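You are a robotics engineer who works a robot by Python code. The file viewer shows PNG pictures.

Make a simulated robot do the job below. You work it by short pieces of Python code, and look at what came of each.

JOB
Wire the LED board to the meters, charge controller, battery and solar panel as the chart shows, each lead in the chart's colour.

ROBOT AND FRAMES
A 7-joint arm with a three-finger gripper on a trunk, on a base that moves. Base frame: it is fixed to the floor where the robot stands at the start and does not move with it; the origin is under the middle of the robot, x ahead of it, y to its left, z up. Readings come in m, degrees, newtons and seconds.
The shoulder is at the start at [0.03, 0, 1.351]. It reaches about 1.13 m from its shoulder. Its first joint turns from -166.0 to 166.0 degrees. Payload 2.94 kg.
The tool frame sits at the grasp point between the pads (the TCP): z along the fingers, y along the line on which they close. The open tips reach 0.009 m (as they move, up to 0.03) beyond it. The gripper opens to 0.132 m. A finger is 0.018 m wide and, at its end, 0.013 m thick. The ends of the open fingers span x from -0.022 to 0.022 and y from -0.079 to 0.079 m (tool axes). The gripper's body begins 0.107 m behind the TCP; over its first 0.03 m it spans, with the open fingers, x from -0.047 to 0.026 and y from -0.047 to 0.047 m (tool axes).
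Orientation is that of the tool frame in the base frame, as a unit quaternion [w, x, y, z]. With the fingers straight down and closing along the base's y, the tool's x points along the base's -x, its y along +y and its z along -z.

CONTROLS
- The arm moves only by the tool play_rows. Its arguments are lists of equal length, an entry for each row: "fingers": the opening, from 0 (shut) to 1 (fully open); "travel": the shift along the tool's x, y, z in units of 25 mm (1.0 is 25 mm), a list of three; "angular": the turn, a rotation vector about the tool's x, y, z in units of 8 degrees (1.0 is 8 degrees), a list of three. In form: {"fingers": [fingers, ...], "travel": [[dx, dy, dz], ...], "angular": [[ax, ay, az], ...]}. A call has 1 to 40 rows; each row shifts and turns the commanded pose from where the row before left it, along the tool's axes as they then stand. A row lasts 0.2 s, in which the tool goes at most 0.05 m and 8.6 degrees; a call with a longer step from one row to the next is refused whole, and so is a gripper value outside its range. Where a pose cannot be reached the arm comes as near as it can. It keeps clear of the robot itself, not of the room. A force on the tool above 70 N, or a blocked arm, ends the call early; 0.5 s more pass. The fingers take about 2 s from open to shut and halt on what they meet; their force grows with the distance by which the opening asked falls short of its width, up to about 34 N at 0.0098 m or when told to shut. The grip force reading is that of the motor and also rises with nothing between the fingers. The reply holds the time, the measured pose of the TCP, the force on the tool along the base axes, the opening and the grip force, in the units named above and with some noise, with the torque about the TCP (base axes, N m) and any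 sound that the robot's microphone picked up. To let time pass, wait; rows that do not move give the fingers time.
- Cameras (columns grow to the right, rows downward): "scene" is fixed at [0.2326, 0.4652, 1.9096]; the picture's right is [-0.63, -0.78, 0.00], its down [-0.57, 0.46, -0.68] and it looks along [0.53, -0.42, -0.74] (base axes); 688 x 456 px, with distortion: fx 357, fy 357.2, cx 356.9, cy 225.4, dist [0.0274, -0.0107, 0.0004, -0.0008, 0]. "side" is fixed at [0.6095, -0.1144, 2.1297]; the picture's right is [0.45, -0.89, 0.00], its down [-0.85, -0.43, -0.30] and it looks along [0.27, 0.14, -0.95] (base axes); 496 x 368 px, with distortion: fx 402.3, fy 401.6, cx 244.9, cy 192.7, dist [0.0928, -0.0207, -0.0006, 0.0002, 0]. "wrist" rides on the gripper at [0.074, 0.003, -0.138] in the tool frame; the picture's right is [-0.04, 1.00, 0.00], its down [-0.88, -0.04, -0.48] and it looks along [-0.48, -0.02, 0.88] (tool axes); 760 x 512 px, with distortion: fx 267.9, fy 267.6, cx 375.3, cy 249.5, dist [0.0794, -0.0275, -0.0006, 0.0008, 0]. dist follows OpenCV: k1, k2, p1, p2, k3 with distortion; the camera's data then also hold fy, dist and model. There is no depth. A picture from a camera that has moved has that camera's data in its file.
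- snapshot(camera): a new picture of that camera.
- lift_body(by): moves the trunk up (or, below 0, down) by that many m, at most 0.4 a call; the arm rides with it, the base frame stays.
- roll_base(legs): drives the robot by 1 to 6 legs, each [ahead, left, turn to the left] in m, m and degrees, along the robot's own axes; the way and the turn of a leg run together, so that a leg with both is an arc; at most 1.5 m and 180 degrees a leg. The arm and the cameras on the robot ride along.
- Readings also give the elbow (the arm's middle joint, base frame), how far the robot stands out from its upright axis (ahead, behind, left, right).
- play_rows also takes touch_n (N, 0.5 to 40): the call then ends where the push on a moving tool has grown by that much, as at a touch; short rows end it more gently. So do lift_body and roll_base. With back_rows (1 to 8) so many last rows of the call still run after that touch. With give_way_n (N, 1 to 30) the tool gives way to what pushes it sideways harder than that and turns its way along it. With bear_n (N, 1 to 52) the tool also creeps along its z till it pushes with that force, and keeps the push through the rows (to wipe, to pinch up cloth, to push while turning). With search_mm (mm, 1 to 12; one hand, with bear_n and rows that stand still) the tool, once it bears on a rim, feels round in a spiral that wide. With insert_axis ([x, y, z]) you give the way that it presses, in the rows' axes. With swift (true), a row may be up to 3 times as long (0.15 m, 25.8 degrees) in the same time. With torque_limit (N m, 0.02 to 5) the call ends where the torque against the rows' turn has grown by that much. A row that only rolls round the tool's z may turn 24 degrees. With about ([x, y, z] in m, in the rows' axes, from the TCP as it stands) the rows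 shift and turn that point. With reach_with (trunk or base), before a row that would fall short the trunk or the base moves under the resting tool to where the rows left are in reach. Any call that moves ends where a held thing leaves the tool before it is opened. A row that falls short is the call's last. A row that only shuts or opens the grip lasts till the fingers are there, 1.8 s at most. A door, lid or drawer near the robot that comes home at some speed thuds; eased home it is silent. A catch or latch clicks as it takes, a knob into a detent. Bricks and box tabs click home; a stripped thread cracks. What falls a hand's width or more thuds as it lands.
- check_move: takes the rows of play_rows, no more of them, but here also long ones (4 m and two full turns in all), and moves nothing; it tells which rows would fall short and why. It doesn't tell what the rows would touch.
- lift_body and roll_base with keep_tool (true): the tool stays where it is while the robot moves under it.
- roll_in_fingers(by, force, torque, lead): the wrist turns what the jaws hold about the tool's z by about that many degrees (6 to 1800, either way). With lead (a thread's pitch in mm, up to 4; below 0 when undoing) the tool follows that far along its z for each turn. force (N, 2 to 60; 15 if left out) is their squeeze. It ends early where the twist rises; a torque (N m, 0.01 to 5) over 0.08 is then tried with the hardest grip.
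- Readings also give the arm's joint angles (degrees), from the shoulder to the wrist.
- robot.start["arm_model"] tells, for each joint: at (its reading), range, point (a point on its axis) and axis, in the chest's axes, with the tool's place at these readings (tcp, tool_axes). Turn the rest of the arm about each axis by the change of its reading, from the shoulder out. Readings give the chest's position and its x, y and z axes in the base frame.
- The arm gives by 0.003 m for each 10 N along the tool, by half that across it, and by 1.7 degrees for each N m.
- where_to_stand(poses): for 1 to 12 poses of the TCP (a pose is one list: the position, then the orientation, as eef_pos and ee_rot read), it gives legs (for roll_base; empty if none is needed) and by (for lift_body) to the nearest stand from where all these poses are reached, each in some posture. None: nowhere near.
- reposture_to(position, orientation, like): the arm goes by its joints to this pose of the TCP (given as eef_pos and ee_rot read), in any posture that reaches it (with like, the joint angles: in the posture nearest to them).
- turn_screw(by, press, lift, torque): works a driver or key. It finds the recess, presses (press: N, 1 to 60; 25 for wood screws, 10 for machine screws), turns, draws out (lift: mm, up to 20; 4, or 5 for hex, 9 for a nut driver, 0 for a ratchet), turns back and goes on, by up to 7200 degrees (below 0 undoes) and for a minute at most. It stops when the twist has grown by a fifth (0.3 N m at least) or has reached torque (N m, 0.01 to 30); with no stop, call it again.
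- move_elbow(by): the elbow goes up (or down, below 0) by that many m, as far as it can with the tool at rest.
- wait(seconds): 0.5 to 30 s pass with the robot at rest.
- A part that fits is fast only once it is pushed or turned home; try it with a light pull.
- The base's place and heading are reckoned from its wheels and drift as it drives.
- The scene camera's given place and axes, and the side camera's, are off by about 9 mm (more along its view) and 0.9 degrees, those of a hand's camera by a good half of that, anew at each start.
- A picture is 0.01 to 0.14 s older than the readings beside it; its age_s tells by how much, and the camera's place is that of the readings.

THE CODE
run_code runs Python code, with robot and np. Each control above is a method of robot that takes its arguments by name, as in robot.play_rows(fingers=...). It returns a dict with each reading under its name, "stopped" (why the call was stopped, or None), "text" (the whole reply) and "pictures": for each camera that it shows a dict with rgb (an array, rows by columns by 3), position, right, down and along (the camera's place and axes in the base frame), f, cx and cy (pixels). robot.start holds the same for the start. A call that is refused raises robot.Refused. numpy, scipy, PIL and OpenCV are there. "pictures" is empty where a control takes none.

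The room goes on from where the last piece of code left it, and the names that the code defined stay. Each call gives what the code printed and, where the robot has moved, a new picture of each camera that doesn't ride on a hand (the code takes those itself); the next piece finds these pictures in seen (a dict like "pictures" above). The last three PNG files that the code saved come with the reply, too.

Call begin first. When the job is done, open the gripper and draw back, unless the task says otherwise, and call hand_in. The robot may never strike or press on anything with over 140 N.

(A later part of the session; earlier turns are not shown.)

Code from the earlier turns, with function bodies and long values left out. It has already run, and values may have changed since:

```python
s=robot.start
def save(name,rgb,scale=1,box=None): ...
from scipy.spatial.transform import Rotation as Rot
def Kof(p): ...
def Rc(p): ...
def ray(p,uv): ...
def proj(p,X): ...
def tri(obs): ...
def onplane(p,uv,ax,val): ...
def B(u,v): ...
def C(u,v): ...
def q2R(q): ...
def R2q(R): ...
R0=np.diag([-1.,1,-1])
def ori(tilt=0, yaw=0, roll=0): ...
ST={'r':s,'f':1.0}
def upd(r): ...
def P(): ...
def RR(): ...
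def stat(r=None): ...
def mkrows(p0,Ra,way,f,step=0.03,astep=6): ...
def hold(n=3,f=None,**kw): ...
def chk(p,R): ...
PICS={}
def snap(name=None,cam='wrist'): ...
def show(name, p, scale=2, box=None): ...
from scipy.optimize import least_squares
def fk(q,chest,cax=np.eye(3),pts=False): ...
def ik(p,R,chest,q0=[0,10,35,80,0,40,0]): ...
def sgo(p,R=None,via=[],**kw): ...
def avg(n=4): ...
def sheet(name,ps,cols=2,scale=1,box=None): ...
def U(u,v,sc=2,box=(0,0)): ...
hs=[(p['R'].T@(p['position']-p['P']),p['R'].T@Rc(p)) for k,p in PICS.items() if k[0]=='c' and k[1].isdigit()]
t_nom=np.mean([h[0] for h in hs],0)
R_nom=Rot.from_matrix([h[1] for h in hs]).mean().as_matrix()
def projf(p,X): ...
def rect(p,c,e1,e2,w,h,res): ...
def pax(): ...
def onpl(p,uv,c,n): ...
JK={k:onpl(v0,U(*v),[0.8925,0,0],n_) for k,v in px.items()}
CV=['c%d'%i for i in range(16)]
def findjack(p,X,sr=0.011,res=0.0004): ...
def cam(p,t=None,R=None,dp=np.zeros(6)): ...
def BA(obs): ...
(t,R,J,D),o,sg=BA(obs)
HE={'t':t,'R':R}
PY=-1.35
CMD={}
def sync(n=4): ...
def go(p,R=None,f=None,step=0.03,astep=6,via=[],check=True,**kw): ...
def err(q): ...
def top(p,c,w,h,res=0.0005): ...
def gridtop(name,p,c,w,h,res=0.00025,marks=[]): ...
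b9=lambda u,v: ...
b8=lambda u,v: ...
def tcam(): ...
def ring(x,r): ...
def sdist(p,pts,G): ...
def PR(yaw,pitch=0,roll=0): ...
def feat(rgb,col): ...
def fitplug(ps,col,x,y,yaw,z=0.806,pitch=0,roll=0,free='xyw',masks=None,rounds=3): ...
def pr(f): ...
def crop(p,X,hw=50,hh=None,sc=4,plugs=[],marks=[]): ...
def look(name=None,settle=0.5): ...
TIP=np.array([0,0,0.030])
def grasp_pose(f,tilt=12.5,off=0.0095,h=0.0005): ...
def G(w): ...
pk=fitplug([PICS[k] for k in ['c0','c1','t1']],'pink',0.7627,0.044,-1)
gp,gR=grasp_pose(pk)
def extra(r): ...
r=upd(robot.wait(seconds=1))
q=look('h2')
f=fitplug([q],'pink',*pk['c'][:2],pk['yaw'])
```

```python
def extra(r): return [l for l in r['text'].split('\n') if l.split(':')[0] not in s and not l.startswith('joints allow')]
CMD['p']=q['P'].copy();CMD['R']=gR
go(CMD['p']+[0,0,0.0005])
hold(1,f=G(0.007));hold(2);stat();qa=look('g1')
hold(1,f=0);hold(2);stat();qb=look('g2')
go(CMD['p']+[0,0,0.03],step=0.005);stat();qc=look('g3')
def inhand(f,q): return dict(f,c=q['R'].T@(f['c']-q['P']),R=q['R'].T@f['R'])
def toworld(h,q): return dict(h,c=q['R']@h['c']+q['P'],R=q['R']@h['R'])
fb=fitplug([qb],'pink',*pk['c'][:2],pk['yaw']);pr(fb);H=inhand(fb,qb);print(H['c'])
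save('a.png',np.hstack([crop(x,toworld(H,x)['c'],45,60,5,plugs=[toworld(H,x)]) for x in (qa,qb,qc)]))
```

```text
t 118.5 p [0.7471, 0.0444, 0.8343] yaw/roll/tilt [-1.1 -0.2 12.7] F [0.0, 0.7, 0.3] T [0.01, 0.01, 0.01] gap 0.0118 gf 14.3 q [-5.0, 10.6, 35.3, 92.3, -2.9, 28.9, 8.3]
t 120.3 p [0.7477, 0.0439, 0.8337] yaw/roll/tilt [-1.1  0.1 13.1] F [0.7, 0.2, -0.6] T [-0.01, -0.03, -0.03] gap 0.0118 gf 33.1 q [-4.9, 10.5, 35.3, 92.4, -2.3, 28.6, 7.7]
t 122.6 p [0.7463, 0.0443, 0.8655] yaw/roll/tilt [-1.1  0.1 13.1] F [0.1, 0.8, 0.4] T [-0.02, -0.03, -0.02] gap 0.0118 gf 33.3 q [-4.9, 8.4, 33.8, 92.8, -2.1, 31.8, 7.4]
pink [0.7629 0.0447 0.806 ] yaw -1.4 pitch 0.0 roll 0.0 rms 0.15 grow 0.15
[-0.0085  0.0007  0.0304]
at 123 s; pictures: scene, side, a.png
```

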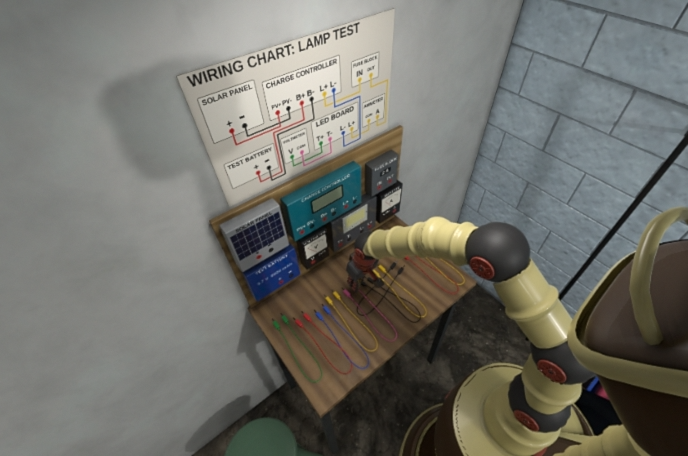

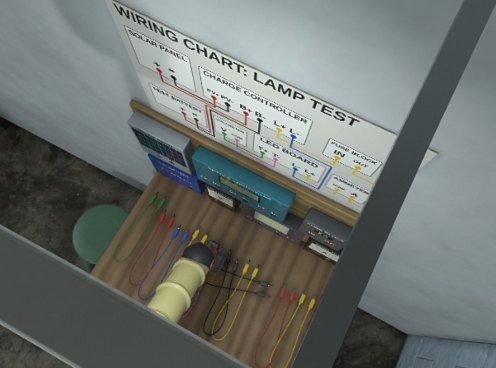

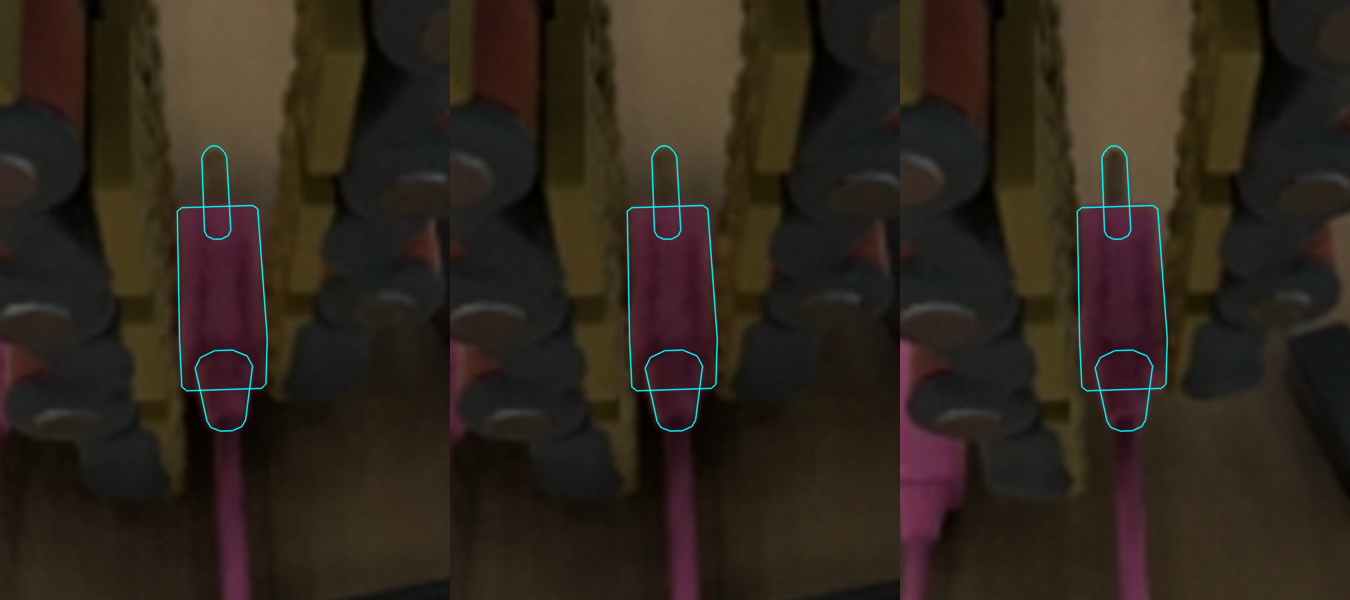

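```python
NRM,E1,E2=pax()
def ins_pose(jack,H,d,dy=0,dz=0):
    # d: pin tip distance in front of the jack face (negative: inside)
    Rp=PR(PY);c=JK[jack]-NRM*(d+0.031)-E1*dy+np.array([0,0,dz]);R=Rp@H['R'].T
    return c-R@H['c'],R
USED=set()
def loc(q,verbose=False):
    ob=[]
    for k in JK:
        if k in USED: continue
        uv=projf(q,JK[k])
        if not(12<uv[0]<748 and 12<uv[1]<500): continue
        uv,scr,Y=findjack(q,JK[k],sr=0.004)
        if scr>0.66 or (scr>0.45 and 'COM' in k): ob.append((k,uv))
    if not ob: print('no jacks seen');return q
    X=np.array([JK[k] for k,_ in ob]);UV=np.array([u for _,u in ob])
    def res(x): return np.r_[((projf(cam(q,dp=x),X)-UV)/0.12).ravel(),x[:3]/0.0005,x[3:]/0.0017]
    o=least_squares(res,np.zeros(6),loss='soft_l1',x_scale=0.001)
    q2=dict(q);q2['P']=q['P']+o.x[:3];q2['R']=Rot.from_rotvec(o.x[3:]).as_matrix()@q['R'];q2=cam(q2)
    if verbose: print([k for k,_ in ob],'shift',np.round(o.x[:3]*1000,2),np.round(np.degrees(o.x[3:]),2),'res',np.round(np.abs(o.fun[:-6]).max()*0.12,2))
    return q2
def tipoff(q,H,jack):
    W=toworld(H,q);t=W['c']+W['R'][:,0]*0.031-JK[jack]
    return np.array([-t@NRM,-t@E1,t[2]])
jack='T-'
p1,R1=ins_pose(jack,H,0.03);p2,_=ins_pose(jack,H,0.006)
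go(p1,R1,step=0.015);go(p2,step=0.004,touch_n=4);stat()
q=loc(look('i'),True);print(tipoff(q,H,jack)*1000)
save('a.png',crop(q,JK[jack],90,80,5,plugs=[toworld(H,q)],marks=[JK[jack]]));show('b.png',q,1.3)
```

```text
t 127.1 p [0.8358, -0.0415, 0.9267] yaw/roll/tilt [-1.1 -0.2 13.2] F [-1.0, 0.6, 0.9] T [0.02, 0.05, -0.03] gap 0.0118 gf 33.3 q [3.6, 17.3, 26.4, 78.9, 0.8, 44.0, -3.3]
['Bat-', 'V', 'VCOM', 'L-', 'L+', 'ACOM', 'A'] shift [-0.18 -0.5  -0.06] [0.07 0.   0.07] res 0.17
[ 5.4978 -1.2887 -0.4736]
at 128 s; pictures: scene, side, a.png, b.png
```

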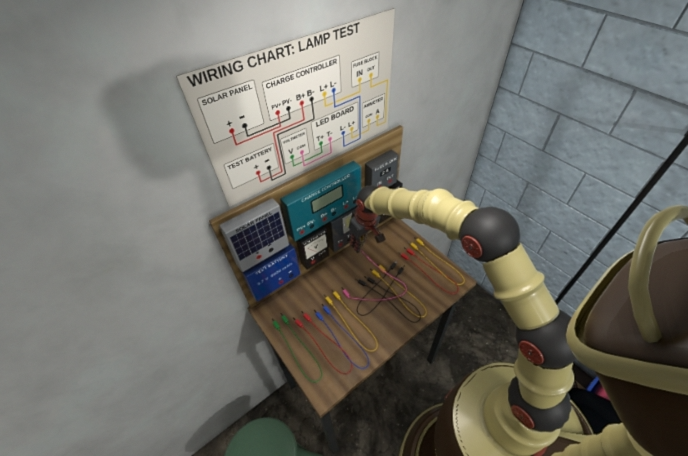

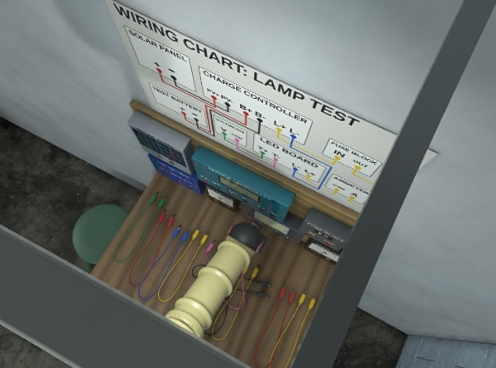

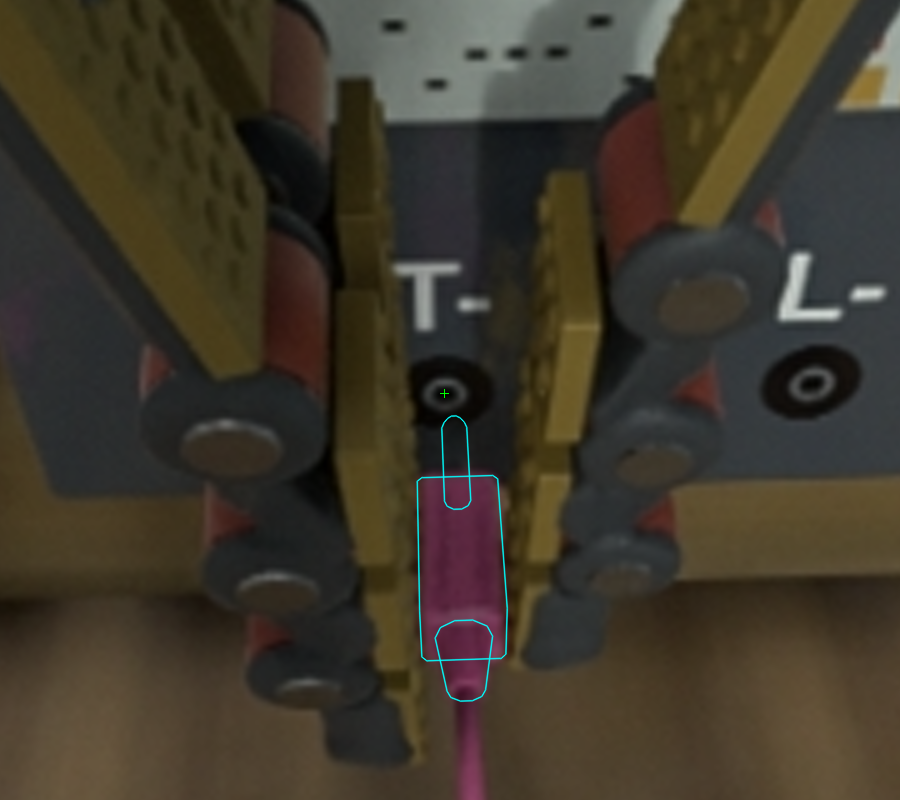

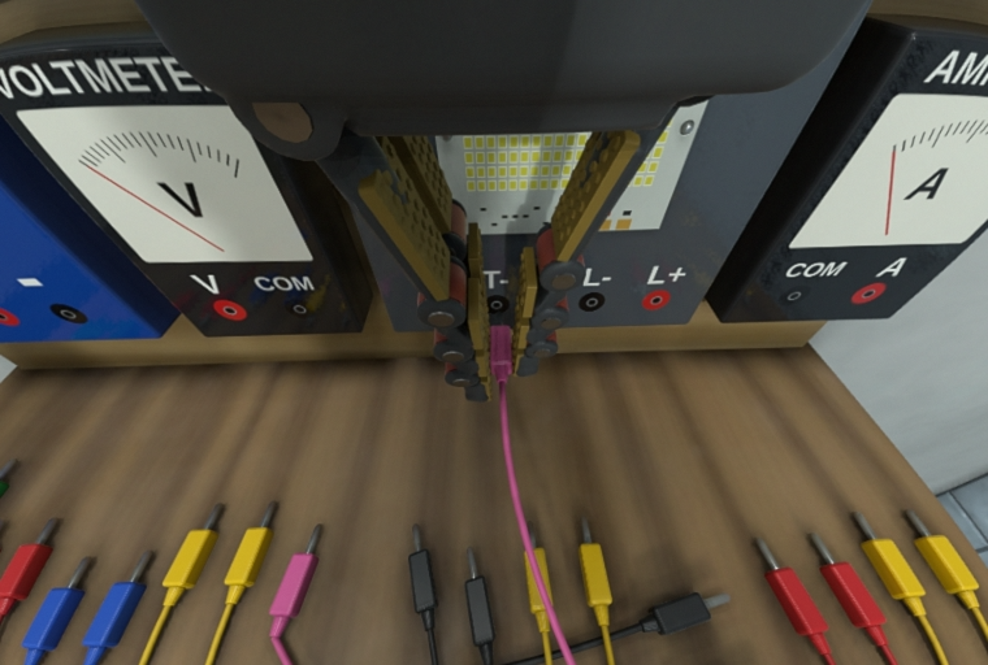

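```python
def align(jack,H,d=0.003,tol=0.0003,n=4,dz=0):
    for i in range(n):
        q=loc(look('i'));o=tipoff(q,H,jack)-[0,0,dz];print('off',np.round(o*1000,1))
        if np.abs(o[1:]).max()<tol and abs(o[0]-d)<0.0015: break
        if i<n-1: go(CMD['p']+NRM*(o[0]-d)+E1*o[1]-[0,0,o[2]],step=0.002)
    return q
q=align(jack,H)
def adv(dist,tn,step=0.001):
    c0=CMD['p'].copy();R_=CMD['R'].copy()
    rows=mkrows(c0,R_,[(c0+NRM*dist,None)],ST['f'],step)
    r=robot.play_rows(**rows,touch_n=tn);ST['r']=r
    if r.get('stopped'):
        CMD['p']=c0+NRM*((P()-c0)@NRM)
    else: CMD['p']=c0+NRM*dist
    return r
def rep(jack,H):
    r=upd(robot.wait(seconds=0.8));F=r['ft_force'];T=r['wrist_torque'];q=loc(look('i'));print('tip',np.round(tipoff(q,H,jack)*1000,1),'F',F,'T',T,'gap',r['finger_gap']);return q
r=adv(0.009,4);print(extra(r),r['ft_force']);q=rep(jack,H)
save('a.png',crop(q,JK[jack],60,70,5,plugs=[toworld(H,q)],marks=[JK[jack]]))
```

```text
off [ 5.5 -1.3 -0.4]
off [1.8 0.4 0.1]
off [3.5 0.7 0.4]
off [3.5 0.7 0.4]
[] [-1.7, -0.5, -1.4]
tip [-5.5 -0.  -0.1] F [-1.8, -0.7, -1.0] T [-0.01, 0.12, 0.01] gap 0.0118
at 135 s; pictures: scene, side, a.png
```

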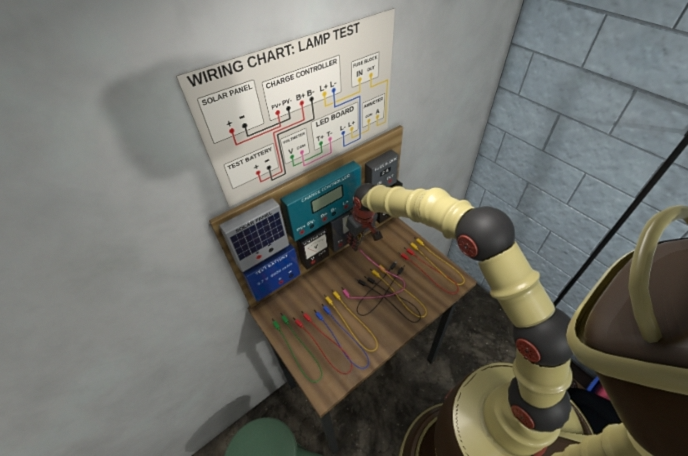

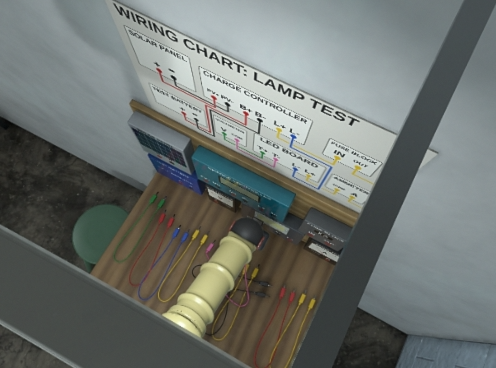

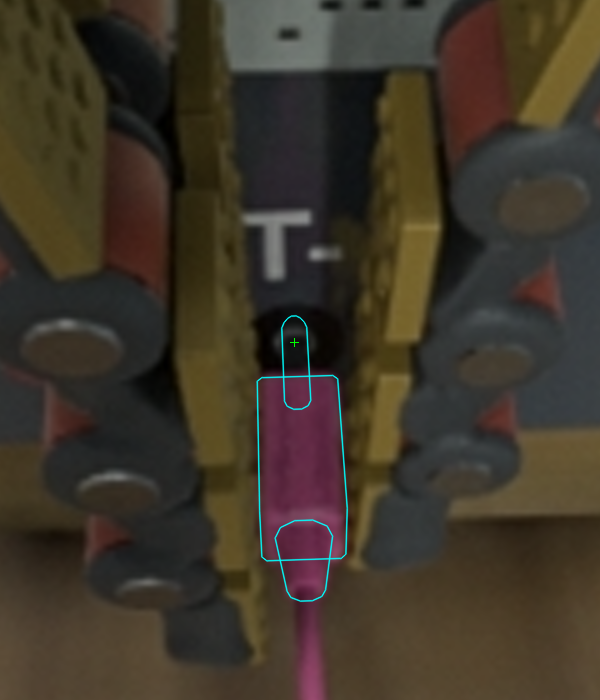

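```python
for dd in (0.004,0.004,0.003,0.002):
    r=adv(dd,10);print(extra(r),r['ft_force']);q=rep(jack,H)
    if ST['r']['ft_force'][0]<-12 or r.get('stopped'): break
save('a.png',crop(q,JK[jack],60,70,5,plugs=[toworld(H,q)],marks=[JK[jack]]))
```

```text
[] [-2.7, -0.9, 0.6]
tip [-9.2  0.  -0.1] F [-2.3, -1.4, -1.8] T [-0.04, 0.07, -0.08] gap 0.0118
[] [-5.4, -1.8, 0.2]
tip [-11.6   0.   -0.1] F [-6.3, -2.4, 0.2] T [-0.08, 0.15, -0.06] gap 0.0118
[] [-10.6, -0.8, 1.1]
tip [-14.9  -0.   -0.2] F [-7.5, -1.1, 1.1] T [-0.06, 0.18, -0.06] gap 0.0118
[] [-7.4, -1.4, 0.9]
tip [-15.6  -0.   -0.1] F [-7.5, -0.6, 0.3] T [-0.01, 0.16, -0.03] gap 0.0118
at 144 s; pictures: scene, side, a.png
```

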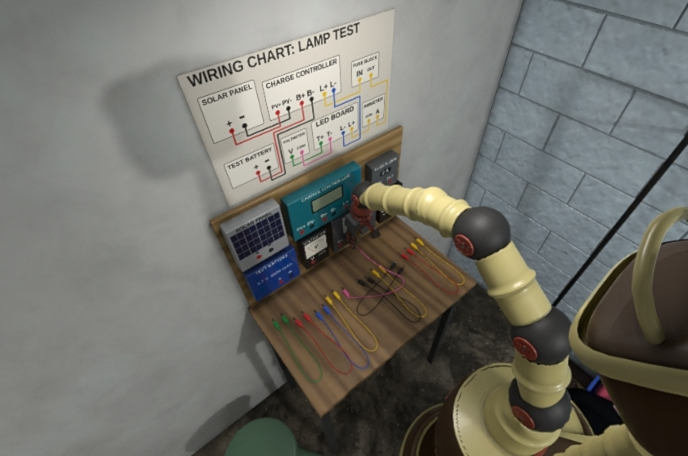

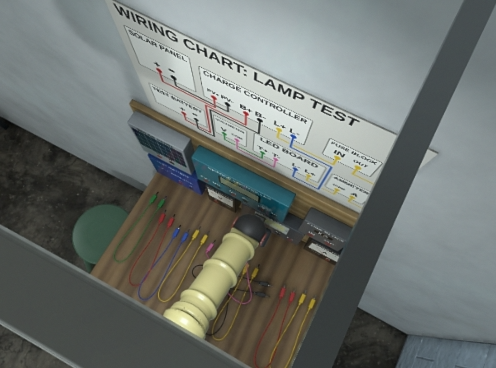

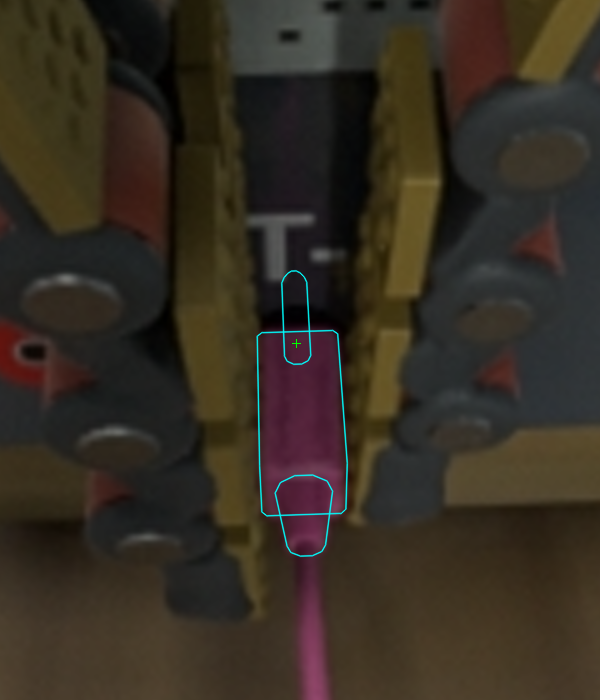

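```python
for dd in (0.002,0.0015,0.0015,0.0015):
    r=adv(dd,10);print(extra(r),r['ft_force']);q=rep(jack,H)
    if ST['r']['ft_force'][0]<-13 or r.get('stopped'): break
save('a.png',crop(q,JK[jack],60,70,5,plugs=[toworld(H,q)],marks=[JK[jack]]))
```

```text
['heard: snap'] [-9.1, 0.2, 0.9]
tip [-17.2  -0.1  -0.1] F [-8.1, -0.3, 0.8] T [0.07, 0.18, 0.0] gap 0.0118
[] [-13.1, -0.6, 2.0]
tip [-17.3  -0.1  -0.2] F [-14.4, -0.6, 3.1] T [-0.03, 0.26, 0.01] gap 0.0118
at 149 s; pictures: scene, side, a.png
```

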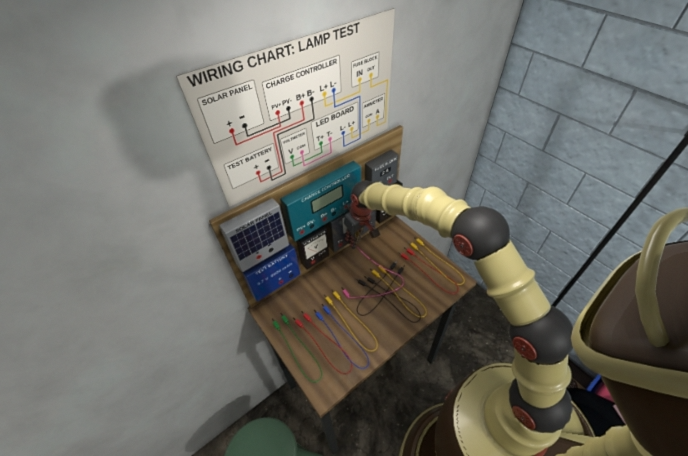

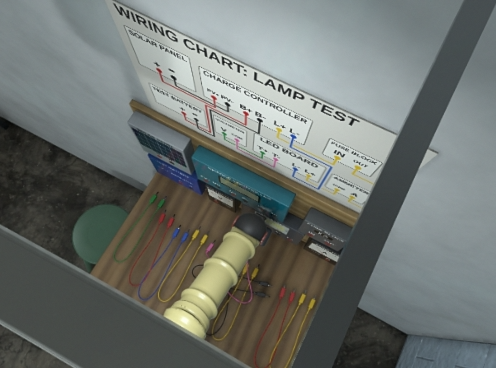

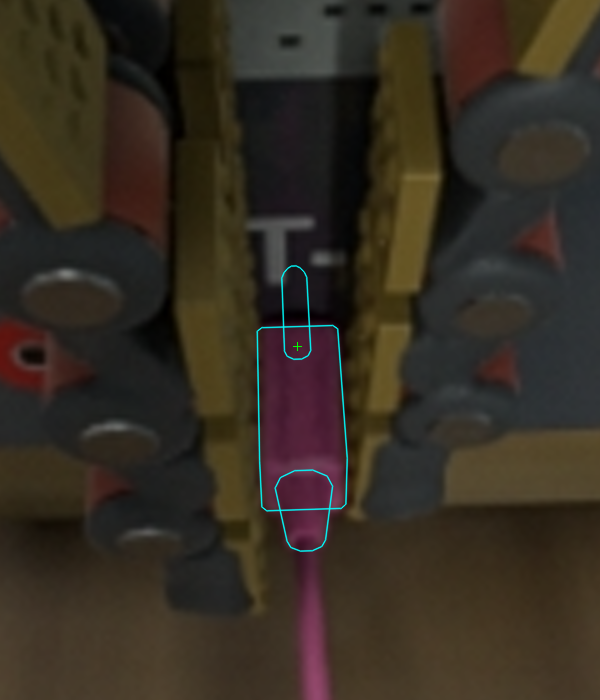

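```python
def release(jack,gap=0.024):
    F=upd(robot.wait(seconds=0.8))['ft_force']
    go(CMD['p']+NRM*min(0,(F[0]+1.5)/4500),step=0.001);F=upd(robot.wait(seconds=0.5))['ft_force'];print('F before opening',F)
    r=hold(1,f=G(gap));e=extra(r);r=hold(2);print(e,extra(r),'gap',r['finger_gap'])
    USED.add(jack)
    r=go(CMD['p']-CMD['R'][:,2]*0.03-NRM*0.004,step=0.006,touch_n=4);print(extra(r))
release(jack)
def seat(jack,col,qs):
    c=JK[jack]-NRM*0.0135;f=fitplug(qs,col,c[0],c[1],PY,z=c[2],free='xyzwp');
    print(jack,'shoulder gap mm %.1f'%(-(f['c']+f['R'][:,0]*0.013-JK[jack])@NRM*1000),'dy,dz',np.round([-(f['c']-c)@E1*1000,(f['c']-c)[2]*1000],1),'yaw %.1f pitch %.1f'%(f['yaw'],f['pitch']));return f
go((0.80,0.06,0.97),ori(5),f=G(0.06));qa=loc(look('s1'))
go((0.79,-0.13,0.96),ori(10));qb=loc(look('s2'))
f=seat(jack,'pink',[qa,qb])
save('a.png',np.hstack([crop(x,JK[jack],50,50,5,plugs=[f]) for x in (qa,qb)]));show('b.png',qa,1.3)
```

```text
F before opening [-4.2, -1.5, 0.2]
['mean force: [0.01, -0.79, -0.67]'] ['mean force: [-0.44, 0.34, 0.04]'] gap 0.0239
[]
T- shoulder gap mm 0.9 dy,dz [-3.7 -1.5] yaw -5.9 pitch 10.5
at 158 s; pictures: scene, side, a.png, b.png
```

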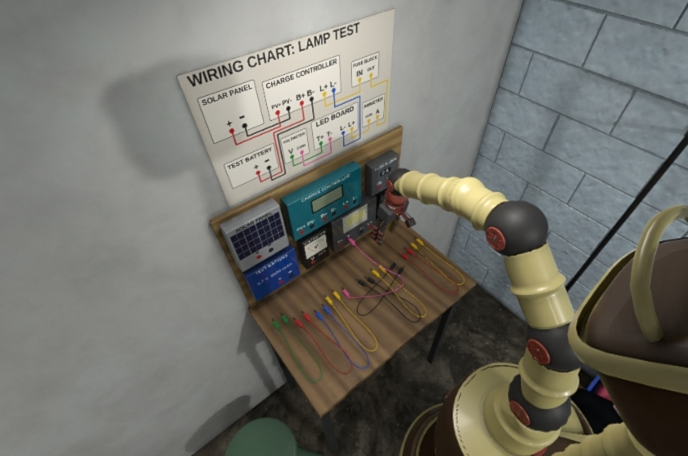

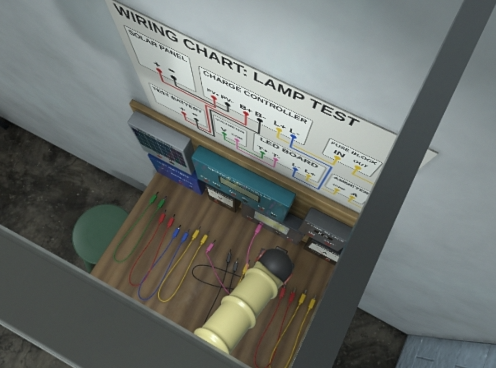

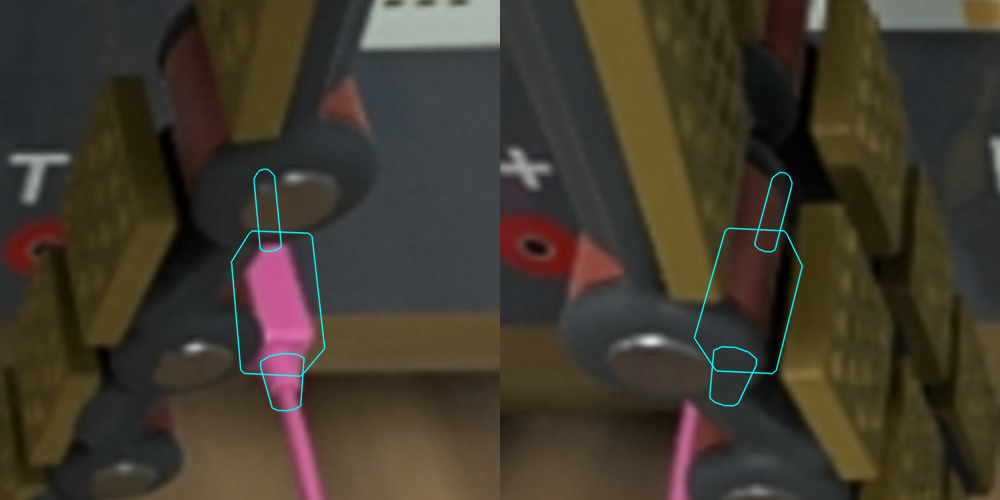

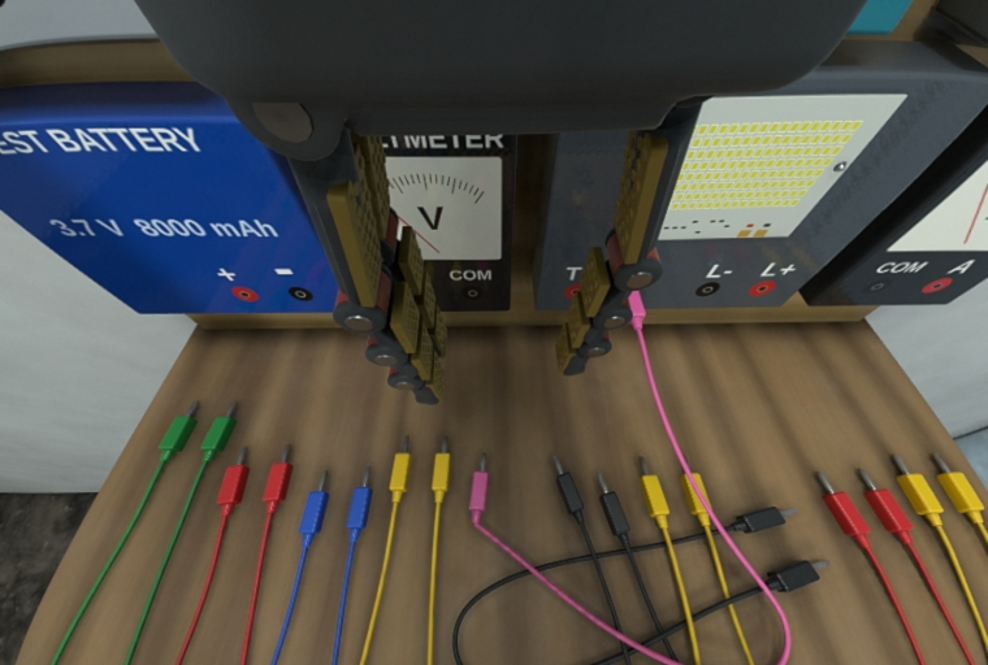

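```python
go((0.81,-0.16,0.97),ori(10),f=G(0.022));qb=loc(look('s2'))
go((0.81,0.08,0.97),ori(10));qa=loc(look('s1'))
f=seat(jack,'pink',[qa,qb])
pk=fitplug([qa,PICS['s2']],'pink',0.763,0.076,-1,free='xywz');pr(pk)
save('a.png',np.hstack([crop(x,JK[jack],40,40,5,plugs=[f]) for x in (qa,qb)]+[crop(qa,pk['c'],40,40,5,plugs=[pk])]))
```

```text
T- shoulder gap mm -0.6 dy,dz [0.1 0.6] yaw -1.5 pitch 1.8
pink [0.7649 0.0789 0.805 ] yaw -6.5 pitch 0.0 roll 0.0 rms 0.15 grow 0.31
at 164 s; pictures: scene, side, a.png
```

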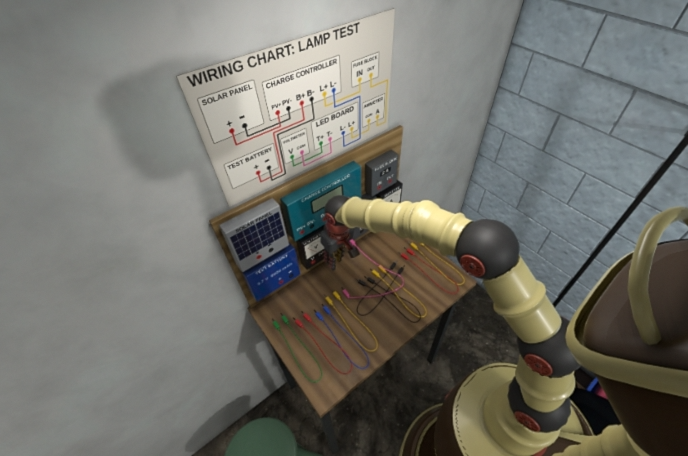

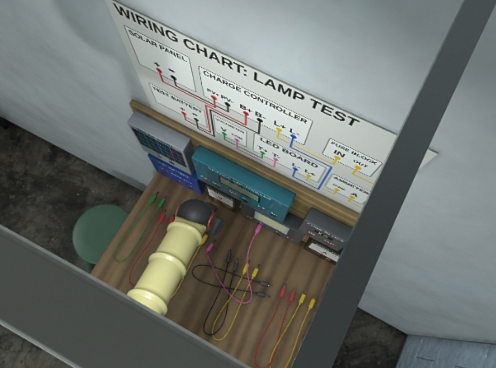

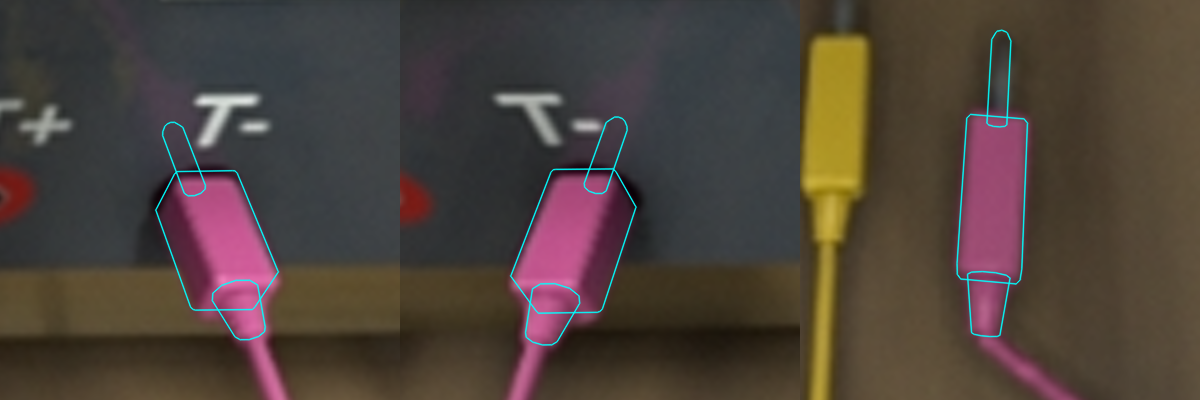

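```python
def hover(f,gap=0.021,tilt=12.5,off=0.0095,side=0.0,via=[]):
    gp,gR=grasp_pose(f,tilt,off);lat=PR(f['yaw'])[:,1]*side
    go(gp+lat+[0,0,0.06],gR,f=G(gap),via=via);go(gp+lat+[0,0,0.028],step=0.008,touch_n=4);q=look('h')
    f2=fitplug([q],f['col'],*f['c'][:2],f['yaw']);pr(f2)
    return f2,q
def down(f,tilt=12.5,off=0.0095,side=0.0):
    gp,gR=grasp_pose(f,tilt,off);gp=gp+PR(f['yaw'])[:,1]*side
    e=CMD['p']-PICS['h']['P'];e[2]=0
    go(gp+e*0.5+[0,0,0.016],gR,step=0.004)
    c0=CMD['p'].copy()
    r=robot.play_rows(**mkrows(c0,CMD['R'],[(c0-[0,0,0.010],None)],ST['f'],0.0025),touch_n=3.5);ST['r']=r
    if not r.get('stopped'):
        c0=c0-[0,0,0.010];r=robot.play_rows(**mkrows(c0,CMD['R'],[(c0-[0,0,0.012],None)],ST['f'],0.001),touch_n=2.8);ST['r']=r
    q=look('d');dz=q['P'][2]-gp[2]
    CMD['p']=np.array([c0[0],c0[1],q['P'][2]]) if r.get('stopped') else c0-[0,0,0.012]
    print('touch' if r.get('stopped') else 'no touch','dz mm %.1f'%(dz*1000),'F',ST['r']['ft_force'])
    return dz,q
def grab(f,lift=0.035):
    go(CMD['p']+[0,0,0.0004]);hold(1,f=G(0.007));hold(1,f=0);hold(2);qb=look('g2')
    fb=fitplug([qb],f['col'],*f['c'][:2],f['yaw']);pr(fb);H=inhand(fb,qb)
    e=Rot.from_matrix(H['R']@(R0.T).T).as_euler('xyz',degrees=True)
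    print('in hand',np.round(H['c']*1000,1),'axis',np.round(H['R'][:,0],3),'gap',ST['r']['finger_gap'],'gf',ST['r']['grip_force'])
    go(CMD['p']+[0,0,lift],step=0.006,touch_n=5);qc=look('g3')
    return H,[qb,qc]
def hshow(H,qs,name='a.png'):
    save(name,np.hstack([crop(x,toworld(H,x)['c'],40,45,4,plugs=[toworld(H,x)]) for x in qs]))
pk['c'][2]=0.806
f,q=hover(pk,0.020);dz,q2=down(f)
if abs(dz)<0.002:
    H,qs=grab(f);hshow(H,[q2]+qs)
else: save('a.png',crop(q2,f['c'],80,60,5,plugs=[f]))
```

```text
pink [0.7647 0.0788 0.806 ] yaw -6.1 pitch 0.0 roll 0.0 rms 0.17 grow 0.60
touch dz mm -1.6 F [-0.2, -0.4, 0.1]
pink [0.7639 0.0787 0.806 ] yaw -5.4 pitch 0.0 roll 0.0 rms 0.18 grow 0.10
in hand [-8.1  0.7 29.3] axis [-0.976  0.009  0.219] gap 0.012 gf 33.8
at 178 s; pictures: scene, side, a.png
```

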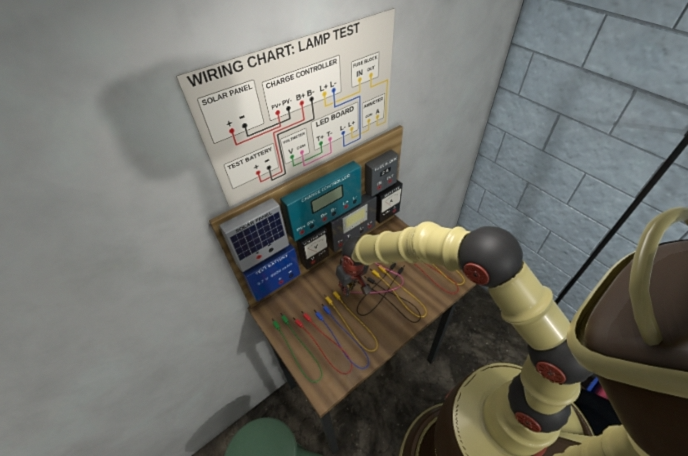

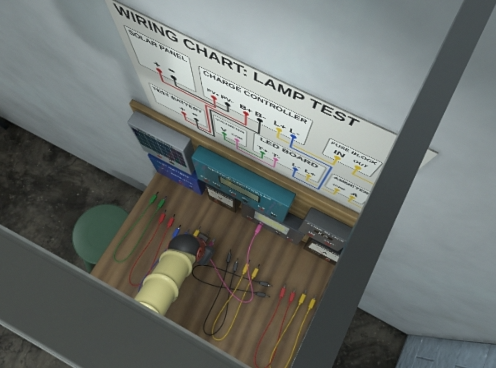

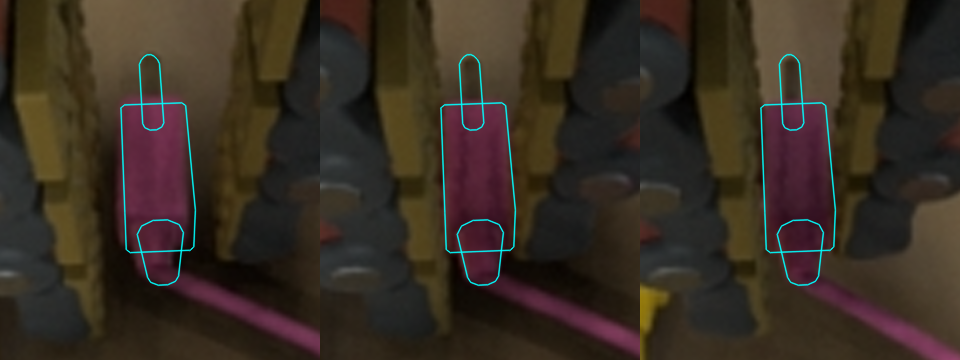

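```python
def tidyH(H,tilt=12.5):
    # blend the height with the touch-based value, along the camera ray; pads fix y and yaw
    up=np.array([-np.sin(np.radians(tilt)),0,-np.cos(np.radians(tilt))])
    ref=0.006-(0.022*np.sin(np.radians(tilt))+0.0002)+TIP@up
    d=H['c']-HE['t'];k=0.6*(ref-H['c']@up)/(d@up);c=H['c']+d*k;c[1]=0.5*c[1]+0.0003
    a=H['R'][:,0].copy();a[1]*=0.3;a/=np.linalg.norm(a);y=np.array([0,1.,0])-a*a[1];y/=np.linalg.norm(y)
    print('tidy',np.round(c*1000,1))
    return dict(H,c=c,R=np.c_[a,y,np.cross(a,y)])
def approach(jack,H,via=[],dz=0):
    p1,R1=ins_pose(jack,H,0.03,dz=dz);p2,_=ins_pose(jack,H,0.005,dz=dz)
    r=go(p1,R1,step=0.012,astep=4,via=via,touch_n=5)
    if r.get('stopped'): return None
    r=go(p2,step=0.004,touch_n=4)
    if r.get('stopped'): return None
    return align(jack,H,d=0.004,tol=0.0005,n=3,dz=dz)
def push(jack,H):
    r=adv(0.009,4.5);print(extra(r)[:1]);q=rep(jack,H);o=tipoff(q,H,jack)
    if o[0]>-0.0028: print('NOT IN');return False,q
    snapd=False
    r=adv(o[0]+0.0155+0.0015,14);e=extra(r);snapd|=any('snap' in x for x in e);print(e)
    for i in range(5):
        r=adv(0.0015,10);e=extra(r);snapd|=any('snap' in x for x in e)
        r=upd(robot.wait(seconds=0.6));snapd|='snap' in r['text'];print(e,r['ft_force'])
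        if r['ft_force'][0]<-13: break
    q=rep(jack,H);print('snap',snapd)
    return snapd,q
H=tidyH(H);jack='VCOM'
q=approach(jack,H);ok,q2=push(jack,H)
save('a.png',np.hstack([crop(x,JK[jack],50,60,4,plugs=[toworld(H,x)],marks=[JK[jack]]) for x in (q,q2)]))
```

```text
tidy [-8.6  0.6 30.3]
off [ 4.2 -0.1  1.7]
off [ 3.8  0.1 -0.1]
[]
tip [-5.8  0.2 -0.8] F [-1.0, -0.6, -0.2] T [0.01, 0.02, 0.02] gap 0.012
[]
[] [-7.4, -1.0, 1.2]
['heard: snap'] [-8.3, -0.5, 2.6]
[] [-12.1, -1.1, 0.8]
[] [-15.8, -1.7, 1.8]
tip [-17.9   0.2  -0.8] F [-14.6, -1.4, 2.5] T [-0.05, 0.27, -0.02] gap 0.012
snap True
at 198 s; pictures: scene, side, a.png
```

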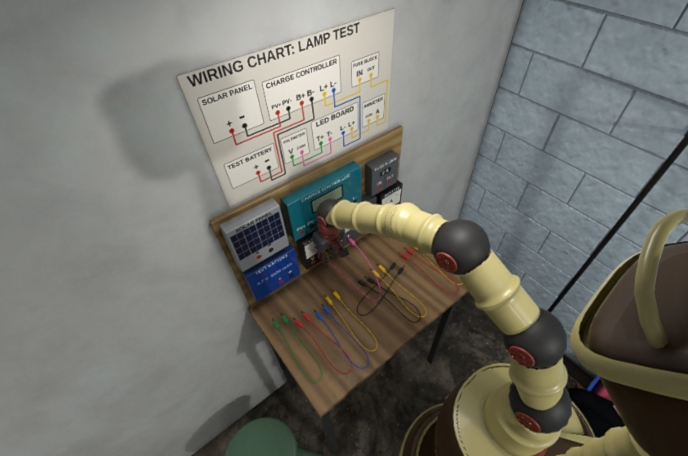

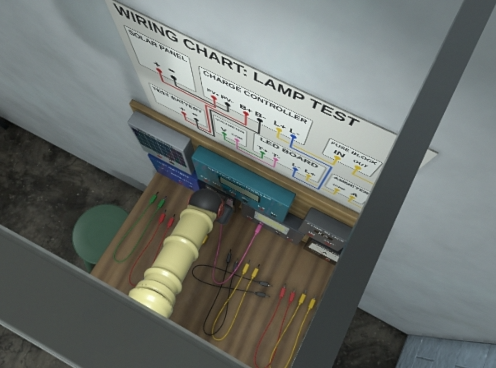

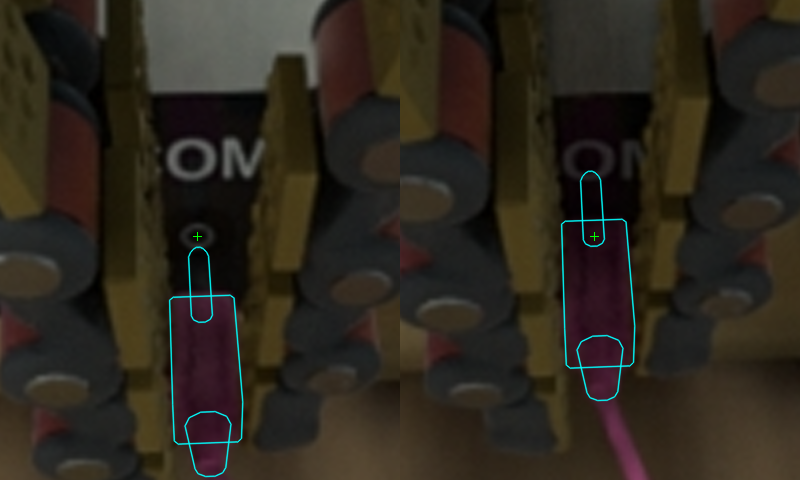

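```python
release(jack)
go((0.76,0.13,0.98),ori(0),f=G(0.022));qa=loc(look('s1'))
go((0.76,-0.1,0.98),ori(0));qb=loc(look('s2'))
sheet('a.png',[qa,qb],2)
```

```text
F before opening [-6.3, -2.5, 0.9]
['mean force: [0.12, 0.88, -0.15]'] ['mean force: [-0.11, -0.05, 0.17]'] gap 0.0239
[]
at 210 s; pictures: scene, side, a.png
```

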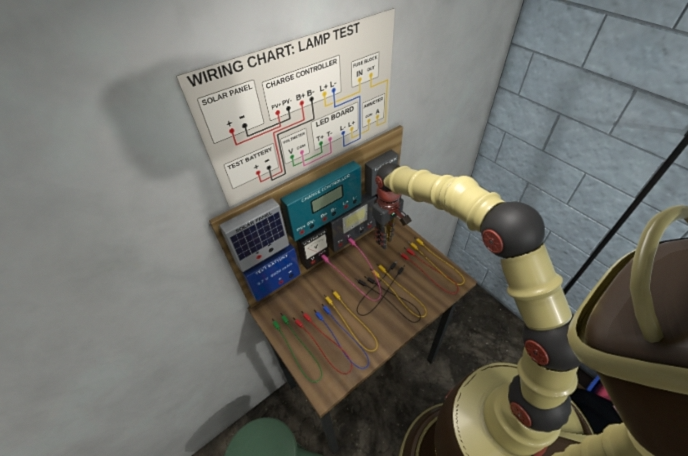

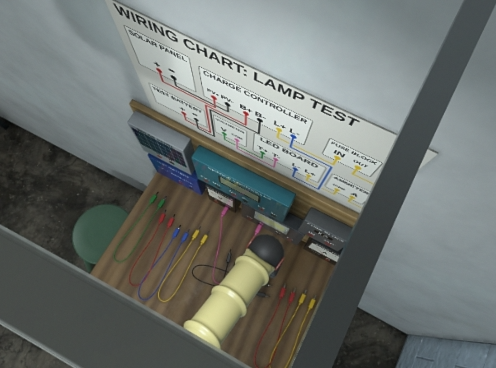

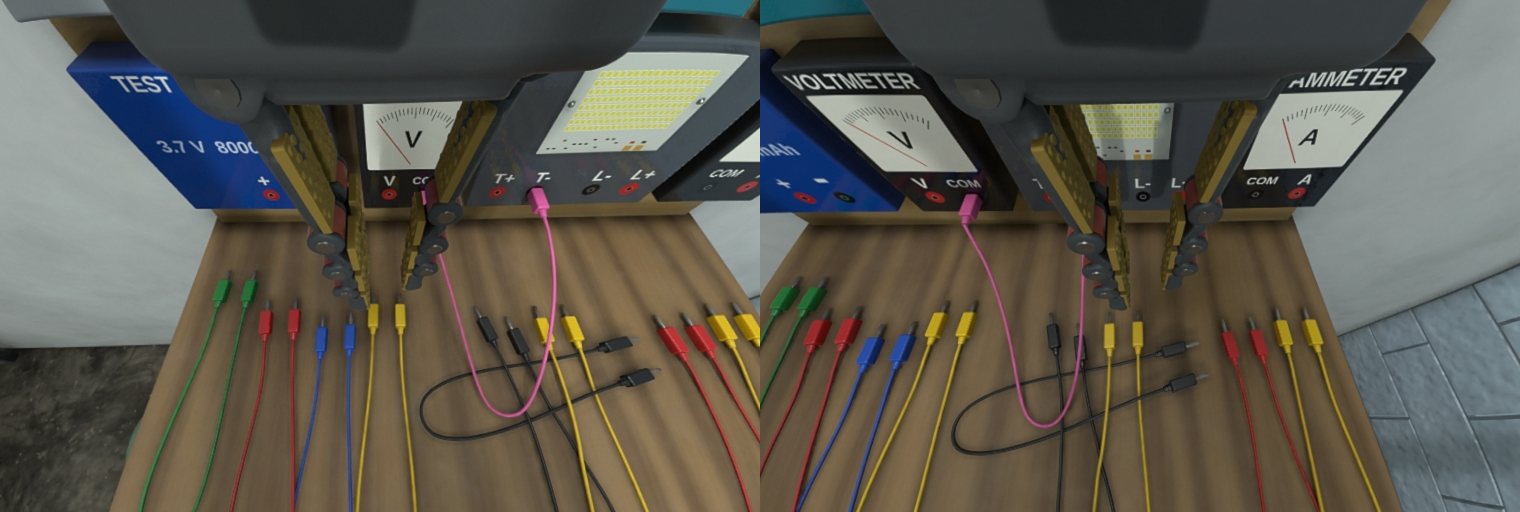

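```python
def tidyH(H,tilt=12.5):
    up=np.array([-np.sin(np.radians(tilt)),0,-np.cos(np.radians(tilt))])
    ref=0.006-(0.022*np.sin(np.radians(tilt))+0.0002)+TIP@up+0.0004
    d=H['c']-HE['t'];k=0.3*(ref-H['c']@up)/(d@up);c=H['c']+d*k;c[1]=0.5*c[1]+0.00025
    a=H['R'][:,0].copy();a[1]*=0.3;a/=np.linalg.norm(a);y=np.array([0,1.,0])-a*a[1];y/=np.linalg.norm(y)
    print('tidy',np.round(c*1000,1))
    return dict(H,c=c,R=np.c_[a,y,np.cross(a,y)])
def release(jack,gap=0.024):
    F=upd(robot.wait(seconds=0.8))['ft_force']
    go(CMD['p']+NRM*min(0,(F[0]+1.5)/3300),step=0.001);F=upd(robot.wait(seconds=0.5))['ft_force'];print('F before opening',F)
    r=hold(1,f=G(gap));e=[x for x in extra(r) if 'mean' not in x];r=hold(2);print(e,'gap',r['finger_gap'])
    USED.add(jack)
    r=go(CMD['p']-CMD['R'][:,2]*0.03-NRM*0.004,step=0.006,touch_n=4)
OFF=0.011
def pick(f0,gap=0.021,side=0.0,via=[],name='a.png'):
    f,q=hover(f0,gap,off=OFF,side=side,via=via)
    if np.linalg.norm(f['c']-f0['c'])>0.005 or abs(f['yaw']-f0['yaw'])>5 or f['rms']>0.27:
        print('plug not where expected');save(name,crop(q,f['c'],80,60,5,plugs=[f]));return None
    dz,q2=down(f,off=OFF,side=side)
    if abs(dz)>0.0025:
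        save(name,crop(q2,f['c'],80,60,5,plugs=[f]));return None
    H,qs=grab(f);hshow(H,[q2]+qs,name);return tidyH(H)
f0=fitplug([PICS[k] for k in ['c1','c2','t0']],'green',0.821,0.298,-3)
H=pick(f0,via=[((0.78,0.2,0.98),None)])
```

```text
green [0.8213 0.2987 0.806 ] yaw -3.6 pitch 0.0 roll 0.0 rms 0.09 grow -0.24
touch dz mm -0.9 F [0.1, -0.4, 0.7]
green [0.8226 0.3004 0.806 ] yaw -4.0 pitch 0.0 roll 0.0 rms 0.12 grow -0.72
in hand [-10.3   0.7  30.1] axis [-0.976 -0.009  0.219] gap 0.0119 gf 33.7
tidy [-10.4   0.6  30.3]
at 228 s; pictures: scene, side, a.png
```

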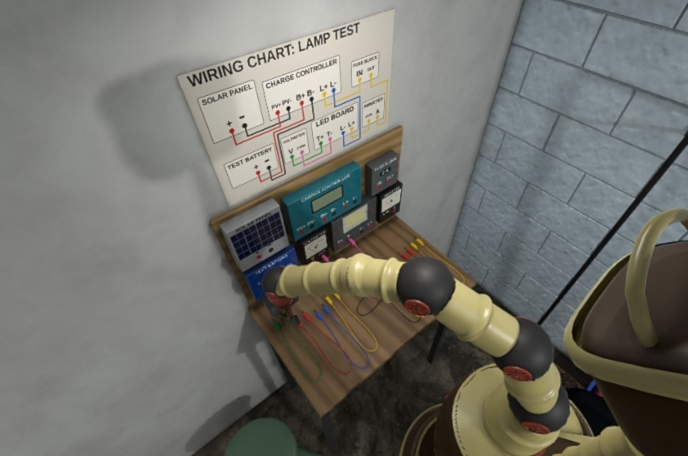

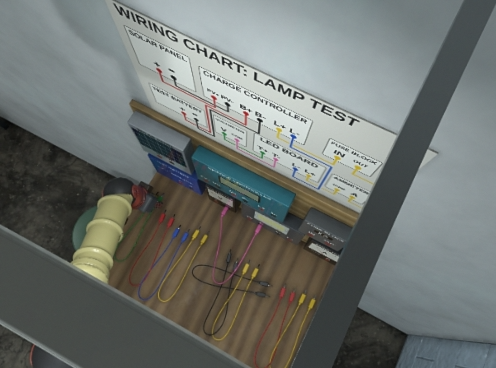

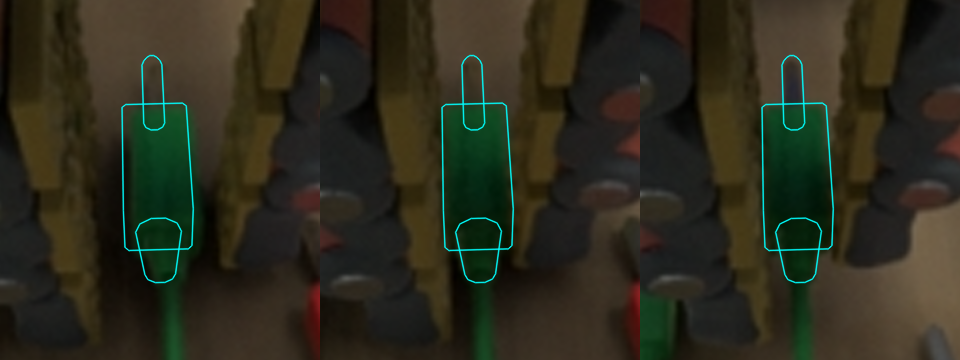

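```python
def plug(jack,H,via=[],name='a.png',dz=0):
    q=approach(jack,H,via,dz)
    if q is None: show(name,look(),1.3);return False
    ok,q2=push(jack,H)
    save(name,np.hstack([crop(x,JK[jack],50,55,3,plugs=[toworld(H,x)],marks=[JK[jack]]) for x in (q,q2)]))
    if ok and tipoff(q2,H,jack)[0]<-0.0165: release(jack);return True
    return False
ok=plug('T+',H,via=[((0.79,0.27,1.08),ori(12.5,PY)),((0.80,0.12,1.08),None),((0.805,0.0,1.0),None)]);print(ok)
if ok:
    go((0.78,0.02,1.0),ori(5));go((0.76,0.22,0.98),ori(0),f=G(0.022));qa=look('s1');show('b.png',qa,1.3)
```

```text
off [ 5.4  0.  -0.4]
[]
tip [-4.1  0.7 -0.9] F [-0.3, -0.1, 1.5] T [-0.05, -0.02, 0.0] gap 0.0119
[]
['heard: snap'] [-7.4, -0.6, 1.7]
[] [-8.5, -1.3, 0.6]
[] [-13.5, -2.2, 3.6]
tip [-18.1   0.4  -0.4] F [-13.3, -2.6, 3.4] T [-0.04, 0.22, -0.04] gap 0.0119
snap True
F before opening [-4.1, -1.9, 2.4]
[] gap 0.0238
True
at 277 s; pictures: scene, side, a.png, b.png
```

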